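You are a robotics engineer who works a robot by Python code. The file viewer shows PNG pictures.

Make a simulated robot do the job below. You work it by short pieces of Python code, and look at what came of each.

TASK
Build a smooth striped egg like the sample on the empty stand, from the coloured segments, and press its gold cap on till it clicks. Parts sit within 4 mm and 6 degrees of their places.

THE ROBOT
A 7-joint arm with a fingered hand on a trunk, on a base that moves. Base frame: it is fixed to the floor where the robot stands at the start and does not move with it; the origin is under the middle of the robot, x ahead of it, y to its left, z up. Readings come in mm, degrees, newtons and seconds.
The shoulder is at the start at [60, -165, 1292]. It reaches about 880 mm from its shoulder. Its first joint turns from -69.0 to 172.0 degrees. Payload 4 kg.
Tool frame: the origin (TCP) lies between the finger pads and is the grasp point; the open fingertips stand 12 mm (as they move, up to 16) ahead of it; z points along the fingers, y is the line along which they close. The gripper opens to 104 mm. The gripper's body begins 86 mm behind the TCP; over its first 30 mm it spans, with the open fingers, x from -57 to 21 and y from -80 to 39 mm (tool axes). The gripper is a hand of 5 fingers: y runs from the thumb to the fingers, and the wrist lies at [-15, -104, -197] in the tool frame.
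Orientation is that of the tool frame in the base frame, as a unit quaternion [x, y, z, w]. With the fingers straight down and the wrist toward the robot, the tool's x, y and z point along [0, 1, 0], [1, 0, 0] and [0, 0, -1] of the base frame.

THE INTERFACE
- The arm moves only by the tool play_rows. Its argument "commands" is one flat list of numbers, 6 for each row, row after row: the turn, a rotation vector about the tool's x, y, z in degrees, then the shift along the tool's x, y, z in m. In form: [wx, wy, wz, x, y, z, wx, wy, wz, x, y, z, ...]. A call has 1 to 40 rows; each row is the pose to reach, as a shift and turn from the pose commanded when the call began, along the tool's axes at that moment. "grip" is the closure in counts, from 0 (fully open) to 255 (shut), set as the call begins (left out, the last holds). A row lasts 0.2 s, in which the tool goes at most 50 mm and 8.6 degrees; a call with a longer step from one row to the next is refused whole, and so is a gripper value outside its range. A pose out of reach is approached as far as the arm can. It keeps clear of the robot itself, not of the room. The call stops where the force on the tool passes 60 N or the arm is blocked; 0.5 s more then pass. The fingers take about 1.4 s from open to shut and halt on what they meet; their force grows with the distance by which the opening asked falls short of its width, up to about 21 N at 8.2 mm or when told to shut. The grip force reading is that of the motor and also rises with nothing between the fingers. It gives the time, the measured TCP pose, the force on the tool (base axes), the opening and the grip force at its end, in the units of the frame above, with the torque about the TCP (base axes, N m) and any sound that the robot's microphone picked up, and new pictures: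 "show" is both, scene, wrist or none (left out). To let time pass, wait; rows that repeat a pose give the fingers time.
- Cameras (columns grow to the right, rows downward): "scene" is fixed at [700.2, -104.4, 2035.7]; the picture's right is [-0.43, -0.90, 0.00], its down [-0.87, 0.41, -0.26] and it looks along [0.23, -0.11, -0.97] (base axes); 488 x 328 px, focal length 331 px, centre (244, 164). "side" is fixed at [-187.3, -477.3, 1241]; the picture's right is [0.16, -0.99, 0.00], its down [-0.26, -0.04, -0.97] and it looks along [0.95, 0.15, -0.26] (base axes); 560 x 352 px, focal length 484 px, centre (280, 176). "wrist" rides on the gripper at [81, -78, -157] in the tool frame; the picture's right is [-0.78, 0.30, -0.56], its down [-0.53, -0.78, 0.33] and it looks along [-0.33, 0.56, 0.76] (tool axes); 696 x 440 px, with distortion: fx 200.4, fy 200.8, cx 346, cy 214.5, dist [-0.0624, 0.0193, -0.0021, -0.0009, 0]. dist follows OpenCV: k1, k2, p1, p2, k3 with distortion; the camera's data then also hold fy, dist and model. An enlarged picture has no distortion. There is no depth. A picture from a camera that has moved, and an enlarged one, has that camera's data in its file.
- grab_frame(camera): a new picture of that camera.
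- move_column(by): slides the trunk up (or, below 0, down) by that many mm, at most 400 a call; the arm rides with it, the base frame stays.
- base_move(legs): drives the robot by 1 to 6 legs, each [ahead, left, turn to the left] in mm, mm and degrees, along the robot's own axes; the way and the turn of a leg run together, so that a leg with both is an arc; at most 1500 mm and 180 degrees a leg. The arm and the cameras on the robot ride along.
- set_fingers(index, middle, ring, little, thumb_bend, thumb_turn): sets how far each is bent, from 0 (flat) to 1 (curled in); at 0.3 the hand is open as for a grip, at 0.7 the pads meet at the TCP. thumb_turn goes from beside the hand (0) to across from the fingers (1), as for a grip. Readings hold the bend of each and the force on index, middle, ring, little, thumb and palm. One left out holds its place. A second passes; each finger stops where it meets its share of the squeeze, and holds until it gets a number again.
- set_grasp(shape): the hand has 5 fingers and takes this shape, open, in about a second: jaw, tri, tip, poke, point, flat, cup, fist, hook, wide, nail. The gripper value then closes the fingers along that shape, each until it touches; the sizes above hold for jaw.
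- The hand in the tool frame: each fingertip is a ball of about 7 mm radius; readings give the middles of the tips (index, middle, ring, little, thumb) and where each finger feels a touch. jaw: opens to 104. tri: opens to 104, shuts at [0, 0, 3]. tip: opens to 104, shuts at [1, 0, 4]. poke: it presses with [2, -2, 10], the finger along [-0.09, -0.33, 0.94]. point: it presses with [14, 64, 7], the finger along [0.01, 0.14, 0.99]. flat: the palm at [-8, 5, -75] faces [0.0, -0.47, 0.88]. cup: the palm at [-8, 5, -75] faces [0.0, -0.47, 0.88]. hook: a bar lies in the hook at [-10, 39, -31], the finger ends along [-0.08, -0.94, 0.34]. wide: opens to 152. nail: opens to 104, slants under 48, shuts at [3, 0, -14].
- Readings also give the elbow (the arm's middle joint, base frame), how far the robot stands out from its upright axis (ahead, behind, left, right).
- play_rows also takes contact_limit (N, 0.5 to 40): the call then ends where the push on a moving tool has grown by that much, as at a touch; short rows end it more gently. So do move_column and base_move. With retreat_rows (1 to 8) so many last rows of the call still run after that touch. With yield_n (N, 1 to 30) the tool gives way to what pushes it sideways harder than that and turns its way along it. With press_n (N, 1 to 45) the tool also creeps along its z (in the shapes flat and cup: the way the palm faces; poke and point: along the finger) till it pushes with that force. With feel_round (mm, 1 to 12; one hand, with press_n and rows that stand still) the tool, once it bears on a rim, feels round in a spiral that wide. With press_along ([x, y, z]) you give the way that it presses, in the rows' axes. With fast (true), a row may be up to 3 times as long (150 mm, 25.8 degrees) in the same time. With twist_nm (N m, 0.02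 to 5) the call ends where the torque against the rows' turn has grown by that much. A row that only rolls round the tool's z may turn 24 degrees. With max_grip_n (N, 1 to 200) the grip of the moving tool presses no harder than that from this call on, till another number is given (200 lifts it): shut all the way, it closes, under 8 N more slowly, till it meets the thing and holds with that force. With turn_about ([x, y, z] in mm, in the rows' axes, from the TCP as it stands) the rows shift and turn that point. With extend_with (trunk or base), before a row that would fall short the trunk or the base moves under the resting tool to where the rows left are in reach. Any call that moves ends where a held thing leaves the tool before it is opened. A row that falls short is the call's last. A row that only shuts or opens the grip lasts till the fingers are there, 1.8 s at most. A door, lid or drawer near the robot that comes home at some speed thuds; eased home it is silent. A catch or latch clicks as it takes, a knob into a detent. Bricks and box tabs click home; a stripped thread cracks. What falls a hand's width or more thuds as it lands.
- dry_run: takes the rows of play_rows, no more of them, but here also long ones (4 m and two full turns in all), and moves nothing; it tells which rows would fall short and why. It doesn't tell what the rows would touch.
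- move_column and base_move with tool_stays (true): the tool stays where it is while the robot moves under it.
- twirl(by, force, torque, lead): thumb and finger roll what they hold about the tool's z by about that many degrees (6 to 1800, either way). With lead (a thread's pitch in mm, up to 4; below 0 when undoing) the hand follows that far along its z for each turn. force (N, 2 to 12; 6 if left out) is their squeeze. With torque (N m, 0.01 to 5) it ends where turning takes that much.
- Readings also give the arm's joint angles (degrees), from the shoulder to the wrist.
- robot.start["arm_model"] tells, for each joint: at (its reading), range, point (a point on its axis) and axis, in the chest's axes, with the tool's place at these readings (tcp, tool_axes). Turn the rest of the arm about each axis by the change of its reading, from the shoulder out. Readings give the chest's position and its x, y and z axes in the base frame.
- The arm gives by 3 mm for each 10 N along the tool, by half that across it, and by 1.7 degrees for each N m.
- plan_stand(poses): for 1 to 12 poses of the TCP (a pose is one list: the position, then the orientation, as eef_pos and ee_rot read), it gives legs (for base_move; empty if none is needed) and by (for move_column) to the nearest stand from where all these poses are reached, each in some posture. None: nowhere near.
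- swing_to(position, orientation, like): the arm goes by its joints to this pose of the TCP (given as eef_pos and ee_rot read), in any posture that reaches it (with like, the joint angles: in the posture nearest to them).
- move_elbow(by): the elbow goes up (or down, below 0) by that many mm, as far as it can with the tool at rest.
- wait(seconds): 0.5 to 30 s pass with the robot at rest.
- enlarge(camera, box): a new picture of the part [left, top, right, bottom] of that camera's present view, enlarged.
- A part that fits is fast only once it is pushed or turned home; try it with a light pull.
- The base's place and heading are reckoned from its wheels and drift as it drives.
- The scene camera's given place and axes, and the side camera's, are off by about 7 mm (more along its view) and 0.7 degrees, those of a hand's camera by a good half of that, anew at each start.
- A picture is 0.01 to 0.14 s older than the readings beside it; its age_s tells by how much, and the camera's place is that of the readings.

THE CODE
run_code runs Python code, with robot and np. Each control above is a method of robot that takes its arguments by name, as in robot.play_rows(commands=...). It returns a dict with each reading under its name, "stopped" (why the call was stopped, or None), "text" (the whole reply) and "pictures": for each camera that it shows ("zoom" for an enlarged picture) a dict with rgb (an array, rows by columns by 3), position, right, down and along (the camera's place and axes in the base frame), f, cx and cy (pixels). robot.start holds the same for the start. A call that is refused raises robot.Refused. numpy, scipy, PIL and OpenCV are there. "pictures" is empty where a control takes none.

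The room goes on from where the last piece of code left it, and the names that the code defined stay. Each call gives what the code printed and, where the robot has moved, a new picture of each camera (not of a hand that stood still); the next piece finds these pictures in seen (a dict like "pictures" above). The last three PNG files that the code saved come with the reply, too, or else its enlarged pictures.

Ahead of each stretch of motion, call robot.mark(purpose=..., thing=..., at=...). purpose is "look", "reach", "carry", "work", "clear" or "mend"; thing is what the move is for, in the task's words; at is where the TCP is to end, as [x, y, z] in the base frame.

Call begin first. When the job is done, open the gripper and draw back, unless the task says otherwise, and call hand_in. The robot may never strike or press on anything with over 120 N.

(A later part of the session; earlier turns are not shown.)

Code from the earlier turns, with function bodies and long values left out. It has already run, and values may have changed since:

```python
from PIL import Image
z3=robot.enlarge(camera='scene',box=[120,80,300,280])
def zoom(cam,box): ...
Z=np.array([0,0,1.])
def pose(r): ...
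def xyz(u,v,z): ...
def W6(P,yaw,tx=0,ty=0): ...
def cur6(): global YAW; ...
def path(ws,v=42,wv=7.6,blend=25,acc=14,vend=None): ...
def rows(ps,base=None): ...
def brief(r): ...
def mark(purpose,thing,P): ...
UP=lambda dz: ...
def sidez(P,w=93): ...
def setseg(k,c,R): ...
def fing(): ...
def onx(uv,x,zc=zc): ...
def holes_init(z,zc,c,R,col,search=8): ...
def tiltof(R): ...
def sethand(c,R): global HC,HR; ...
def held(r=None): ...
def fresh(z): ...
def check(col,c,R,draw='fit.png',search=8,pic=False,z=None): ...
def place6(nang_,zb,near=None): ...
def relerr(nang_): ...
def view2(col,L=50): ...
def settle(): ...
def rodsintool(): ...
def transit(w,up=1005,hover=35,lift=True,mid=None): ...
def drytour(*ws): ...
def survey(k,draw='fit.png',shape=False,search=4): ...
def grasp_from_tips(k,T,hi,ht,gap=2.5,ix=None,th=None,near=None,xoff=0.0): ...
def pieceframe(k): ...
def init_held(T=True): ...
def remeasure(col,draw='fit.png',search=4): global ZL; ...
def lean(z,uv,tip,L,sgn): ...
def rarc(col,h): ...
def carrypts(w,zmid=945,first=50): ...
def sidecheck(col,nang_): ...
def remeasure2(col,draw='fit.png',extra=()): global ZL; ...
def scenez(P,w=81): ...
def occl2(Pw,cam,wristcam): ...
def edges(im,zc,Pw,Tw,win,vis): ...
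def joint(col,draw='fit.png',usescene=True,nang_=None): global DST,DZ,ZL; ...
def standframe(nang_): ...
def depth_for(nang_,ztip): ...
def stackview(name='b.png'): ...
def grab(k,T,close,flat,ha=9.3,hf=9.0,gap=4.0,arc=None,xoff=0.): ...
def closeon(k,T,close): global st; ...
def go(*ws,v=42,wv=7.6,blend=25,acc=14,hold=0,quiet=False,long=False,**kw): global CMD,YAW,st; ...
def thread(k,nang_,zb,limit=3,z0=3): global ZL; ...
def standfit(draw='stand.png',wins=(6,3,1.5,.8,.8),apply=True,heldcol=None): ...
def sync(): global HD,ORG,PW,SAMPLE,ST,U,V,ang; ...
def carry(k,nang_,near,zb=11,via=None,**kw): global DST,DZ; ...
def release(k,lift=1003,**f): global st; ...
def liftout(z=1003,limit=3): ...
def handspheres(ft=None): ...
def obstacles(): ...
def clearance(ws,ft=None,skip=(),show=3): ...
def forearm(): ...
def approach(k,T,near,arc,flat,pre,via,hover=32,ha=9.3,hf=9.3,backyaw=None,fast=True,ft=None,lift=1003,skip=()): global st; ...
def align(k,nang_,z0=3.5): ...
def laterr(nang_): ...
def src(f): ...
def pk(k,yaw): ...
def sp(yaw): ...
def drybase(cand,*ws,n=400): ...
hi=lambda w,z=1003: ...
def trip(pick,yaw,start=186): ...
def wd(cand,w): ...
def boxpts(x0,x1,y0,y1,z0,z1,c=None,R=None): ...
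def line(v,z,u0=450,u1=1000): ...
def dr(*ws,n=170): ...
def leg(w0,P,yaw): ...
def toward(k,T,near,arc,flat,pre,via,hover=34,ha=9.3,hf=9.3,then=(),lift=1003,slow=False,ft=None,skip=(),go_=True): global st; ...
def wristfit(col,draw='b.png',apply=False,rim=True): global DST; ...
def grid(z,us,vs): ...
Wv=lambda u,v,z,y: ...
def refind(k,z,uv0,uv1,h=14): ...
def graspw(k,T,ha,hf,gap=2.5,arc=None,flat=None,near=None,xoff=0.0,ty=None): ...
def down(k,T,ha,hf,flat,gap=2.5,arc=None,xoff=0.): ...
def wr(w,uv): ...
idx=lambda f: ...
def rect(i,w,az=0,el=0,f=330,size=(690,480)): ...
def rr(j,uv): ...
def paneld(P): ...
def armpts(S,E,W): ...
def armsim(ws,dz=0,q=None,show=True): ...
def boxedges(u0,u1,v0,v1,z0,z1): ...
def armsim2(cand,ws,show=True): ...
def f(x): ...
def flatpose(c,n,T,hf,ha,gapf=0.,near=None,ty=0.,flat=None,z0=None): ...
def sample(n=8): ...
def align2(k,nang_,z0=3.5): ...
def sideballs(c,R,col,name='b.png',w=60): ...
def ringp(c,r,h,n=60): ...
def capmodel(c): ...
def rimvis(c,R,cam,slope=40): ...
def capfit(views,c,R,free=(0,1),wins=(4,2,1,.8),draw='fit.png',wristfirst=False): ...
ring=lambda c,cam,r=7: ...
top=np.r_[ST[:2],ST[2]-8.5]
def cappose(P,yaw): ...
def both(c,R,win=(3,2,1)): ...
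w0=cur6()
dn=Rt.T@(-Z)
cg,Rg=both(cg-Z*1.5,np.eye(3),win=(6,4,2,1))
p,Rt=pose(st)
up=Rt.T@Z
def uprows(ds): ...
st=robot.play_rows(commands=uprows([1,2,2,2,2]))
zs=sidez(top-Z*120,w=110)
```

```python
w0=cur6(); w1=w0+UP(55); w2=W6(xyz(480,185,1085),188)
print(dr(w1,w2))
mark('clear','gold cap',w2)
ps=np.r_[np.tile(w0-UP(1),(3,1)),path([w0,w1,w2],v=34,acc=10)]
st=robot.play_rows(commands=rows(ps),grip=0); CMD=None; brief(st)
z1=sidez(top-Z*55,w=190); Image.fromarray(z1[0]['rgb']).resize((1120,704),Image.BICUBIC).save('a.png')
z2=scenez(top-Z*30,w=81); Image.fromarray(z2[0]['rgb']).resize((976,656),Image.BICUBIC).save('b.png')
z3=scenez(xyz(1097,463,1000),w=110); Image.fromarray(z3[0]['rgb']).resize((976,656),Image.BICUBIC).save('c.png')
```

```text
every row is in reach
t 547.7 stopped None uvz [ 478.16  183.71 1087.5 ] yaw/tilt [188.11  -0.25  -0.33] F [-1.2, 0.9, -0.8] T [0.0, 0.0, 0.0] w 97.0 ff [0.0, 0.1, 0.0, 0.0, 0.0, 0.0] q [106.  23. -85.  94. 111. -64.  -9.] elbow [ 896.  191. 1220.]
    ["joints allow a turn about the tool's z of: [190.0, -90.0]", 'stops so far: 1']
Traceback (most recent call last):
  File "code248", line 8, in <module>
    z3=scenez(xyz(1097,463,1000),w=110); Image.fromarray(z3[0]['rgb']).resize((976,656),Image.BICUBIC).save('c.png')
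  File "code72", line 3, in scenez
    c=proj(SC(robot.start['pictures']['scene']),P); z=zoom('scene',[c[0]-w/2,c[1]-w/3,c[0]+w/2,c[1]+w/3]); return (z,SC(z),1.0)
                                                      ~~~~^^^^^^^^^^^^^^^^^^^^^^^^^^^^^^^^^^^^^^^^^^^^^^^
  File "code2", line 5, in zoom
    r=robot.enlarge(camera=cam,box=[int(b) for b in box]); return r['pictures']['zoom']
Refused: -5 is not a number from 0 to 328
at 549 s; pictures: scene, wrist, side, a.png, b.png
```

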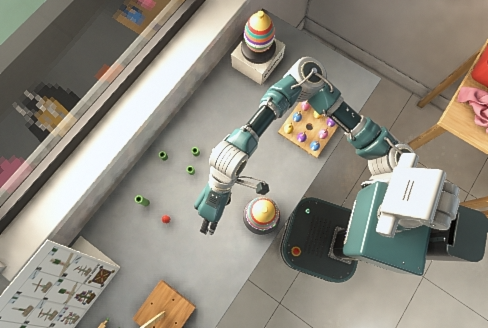

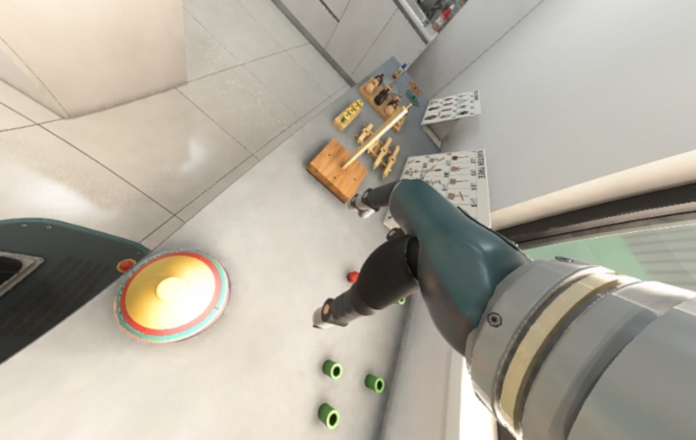

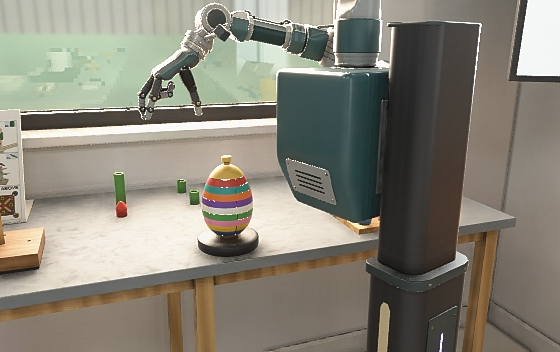

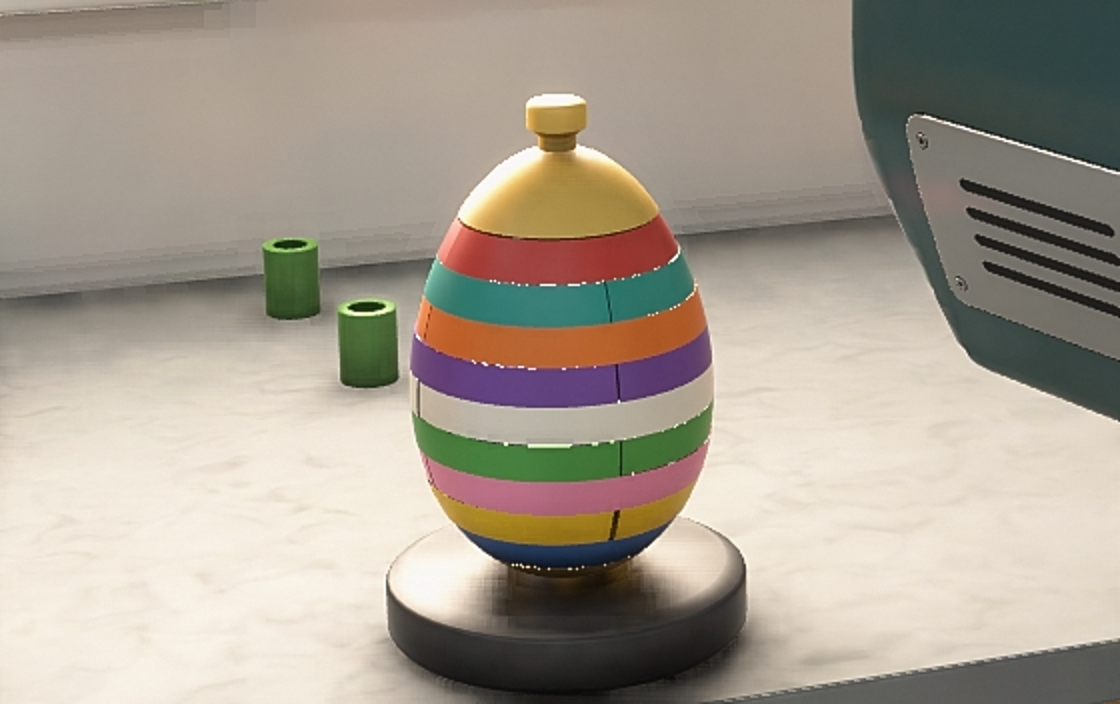

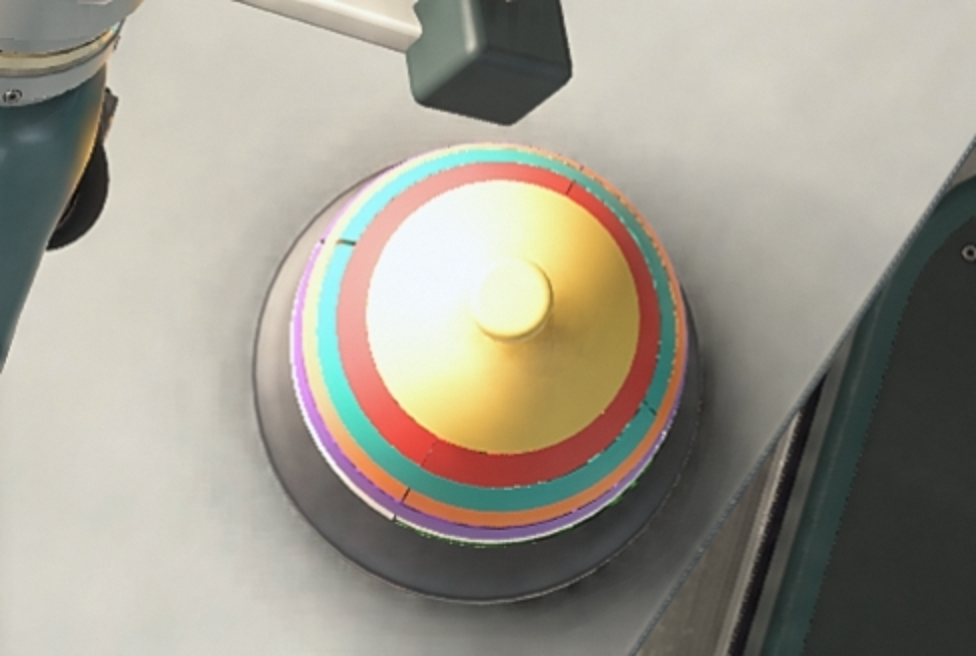

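```python
z3=zoom('scene',[200,0,320,84]); Image.fromarray(z3['rgb']).resize((976,656),Image.BICUBIC).save('a.png')
s0=robot.start['pictures']; n1=robot.grab_frame(camera='scene')['pictures']['scene']['rgb']; n2=robot.grab_frame(camera='side')['pictures']['side']['rgb']
Image.fromarray(np.hstack([s0['scene']['rgb'],n1])).resize((1952,656),Image.BICUBIC).save('b.png')
Image.fromarray(np.hstack([s0['side']['rgb'],n2])).resize((1680,528),Image.BICUBIC).save('c.png')
```

```text
at 552 s; pictures: a.png, b.png, c.png
```

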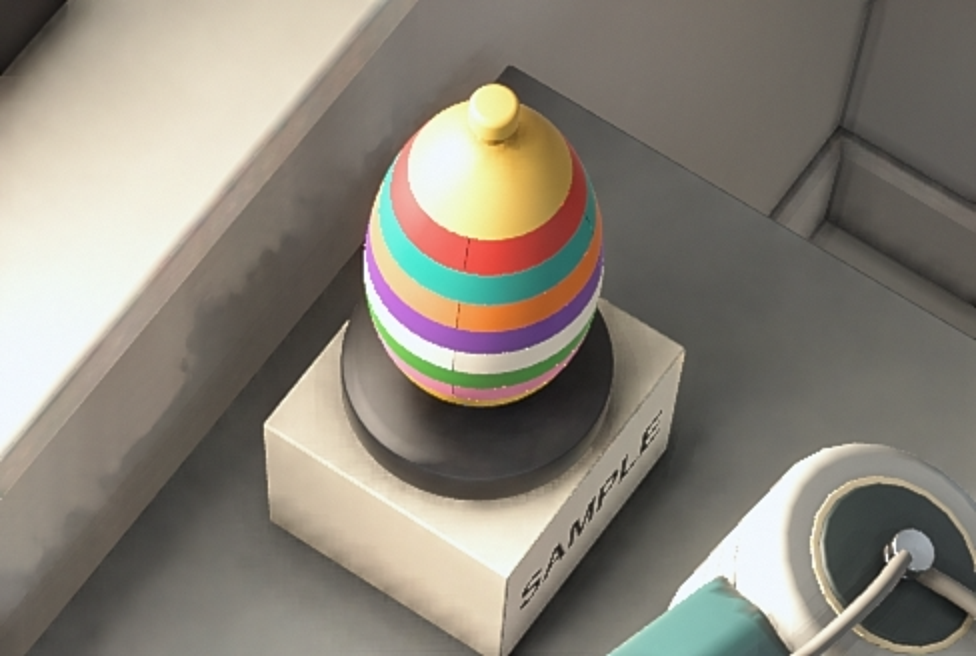

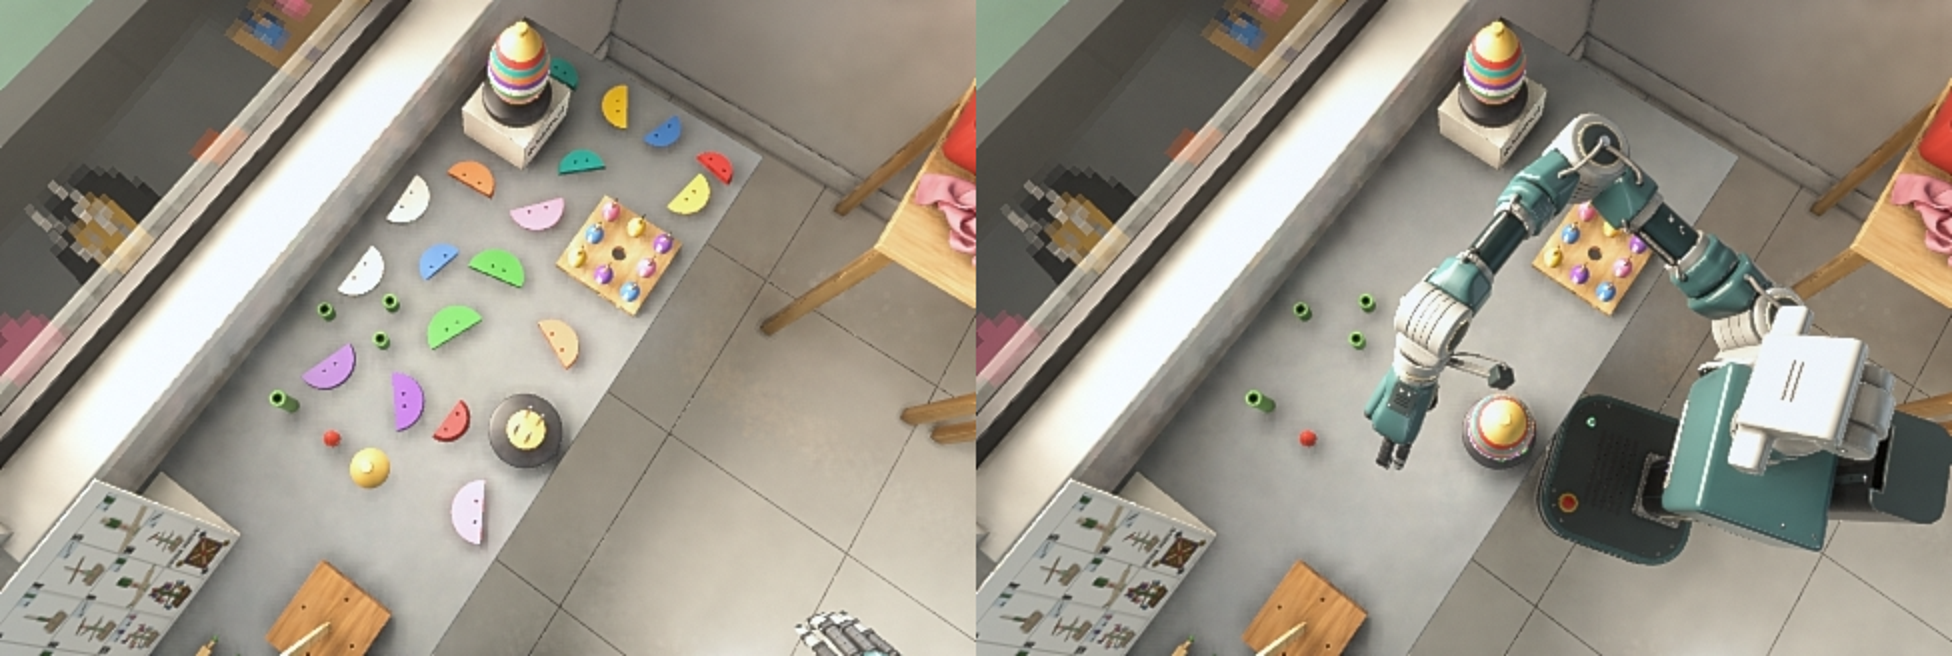

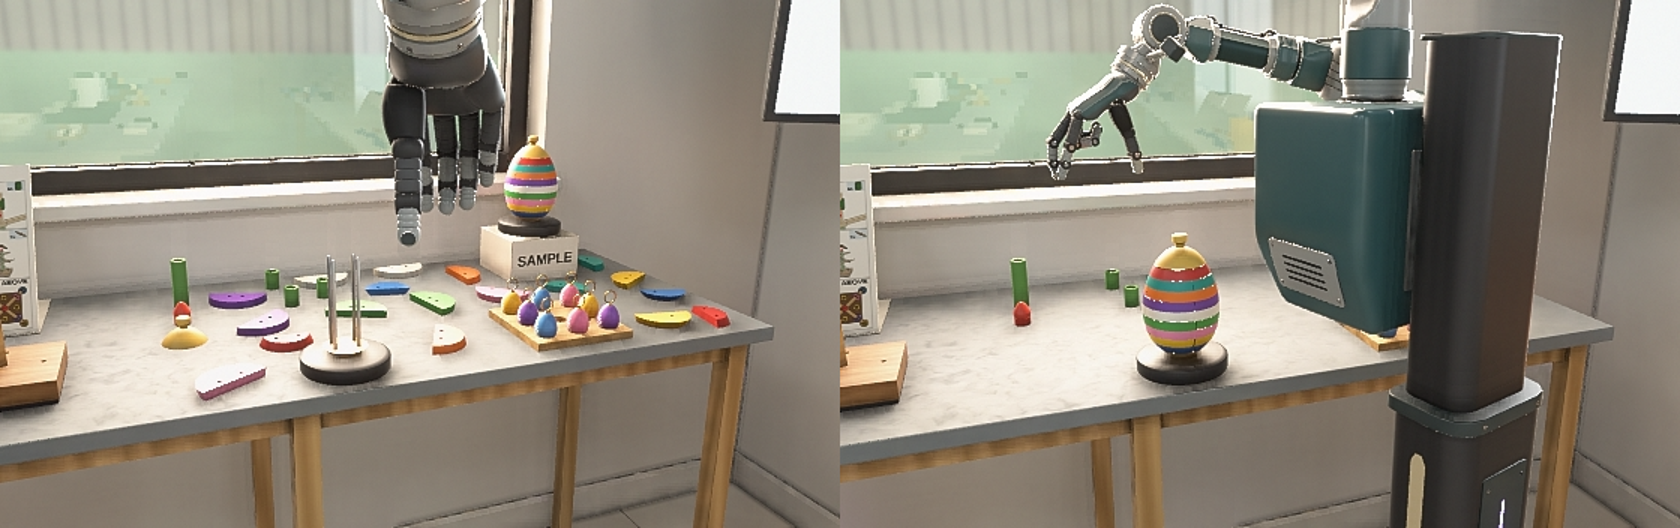

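Request:
hand_in()

```text
Handed in.
```

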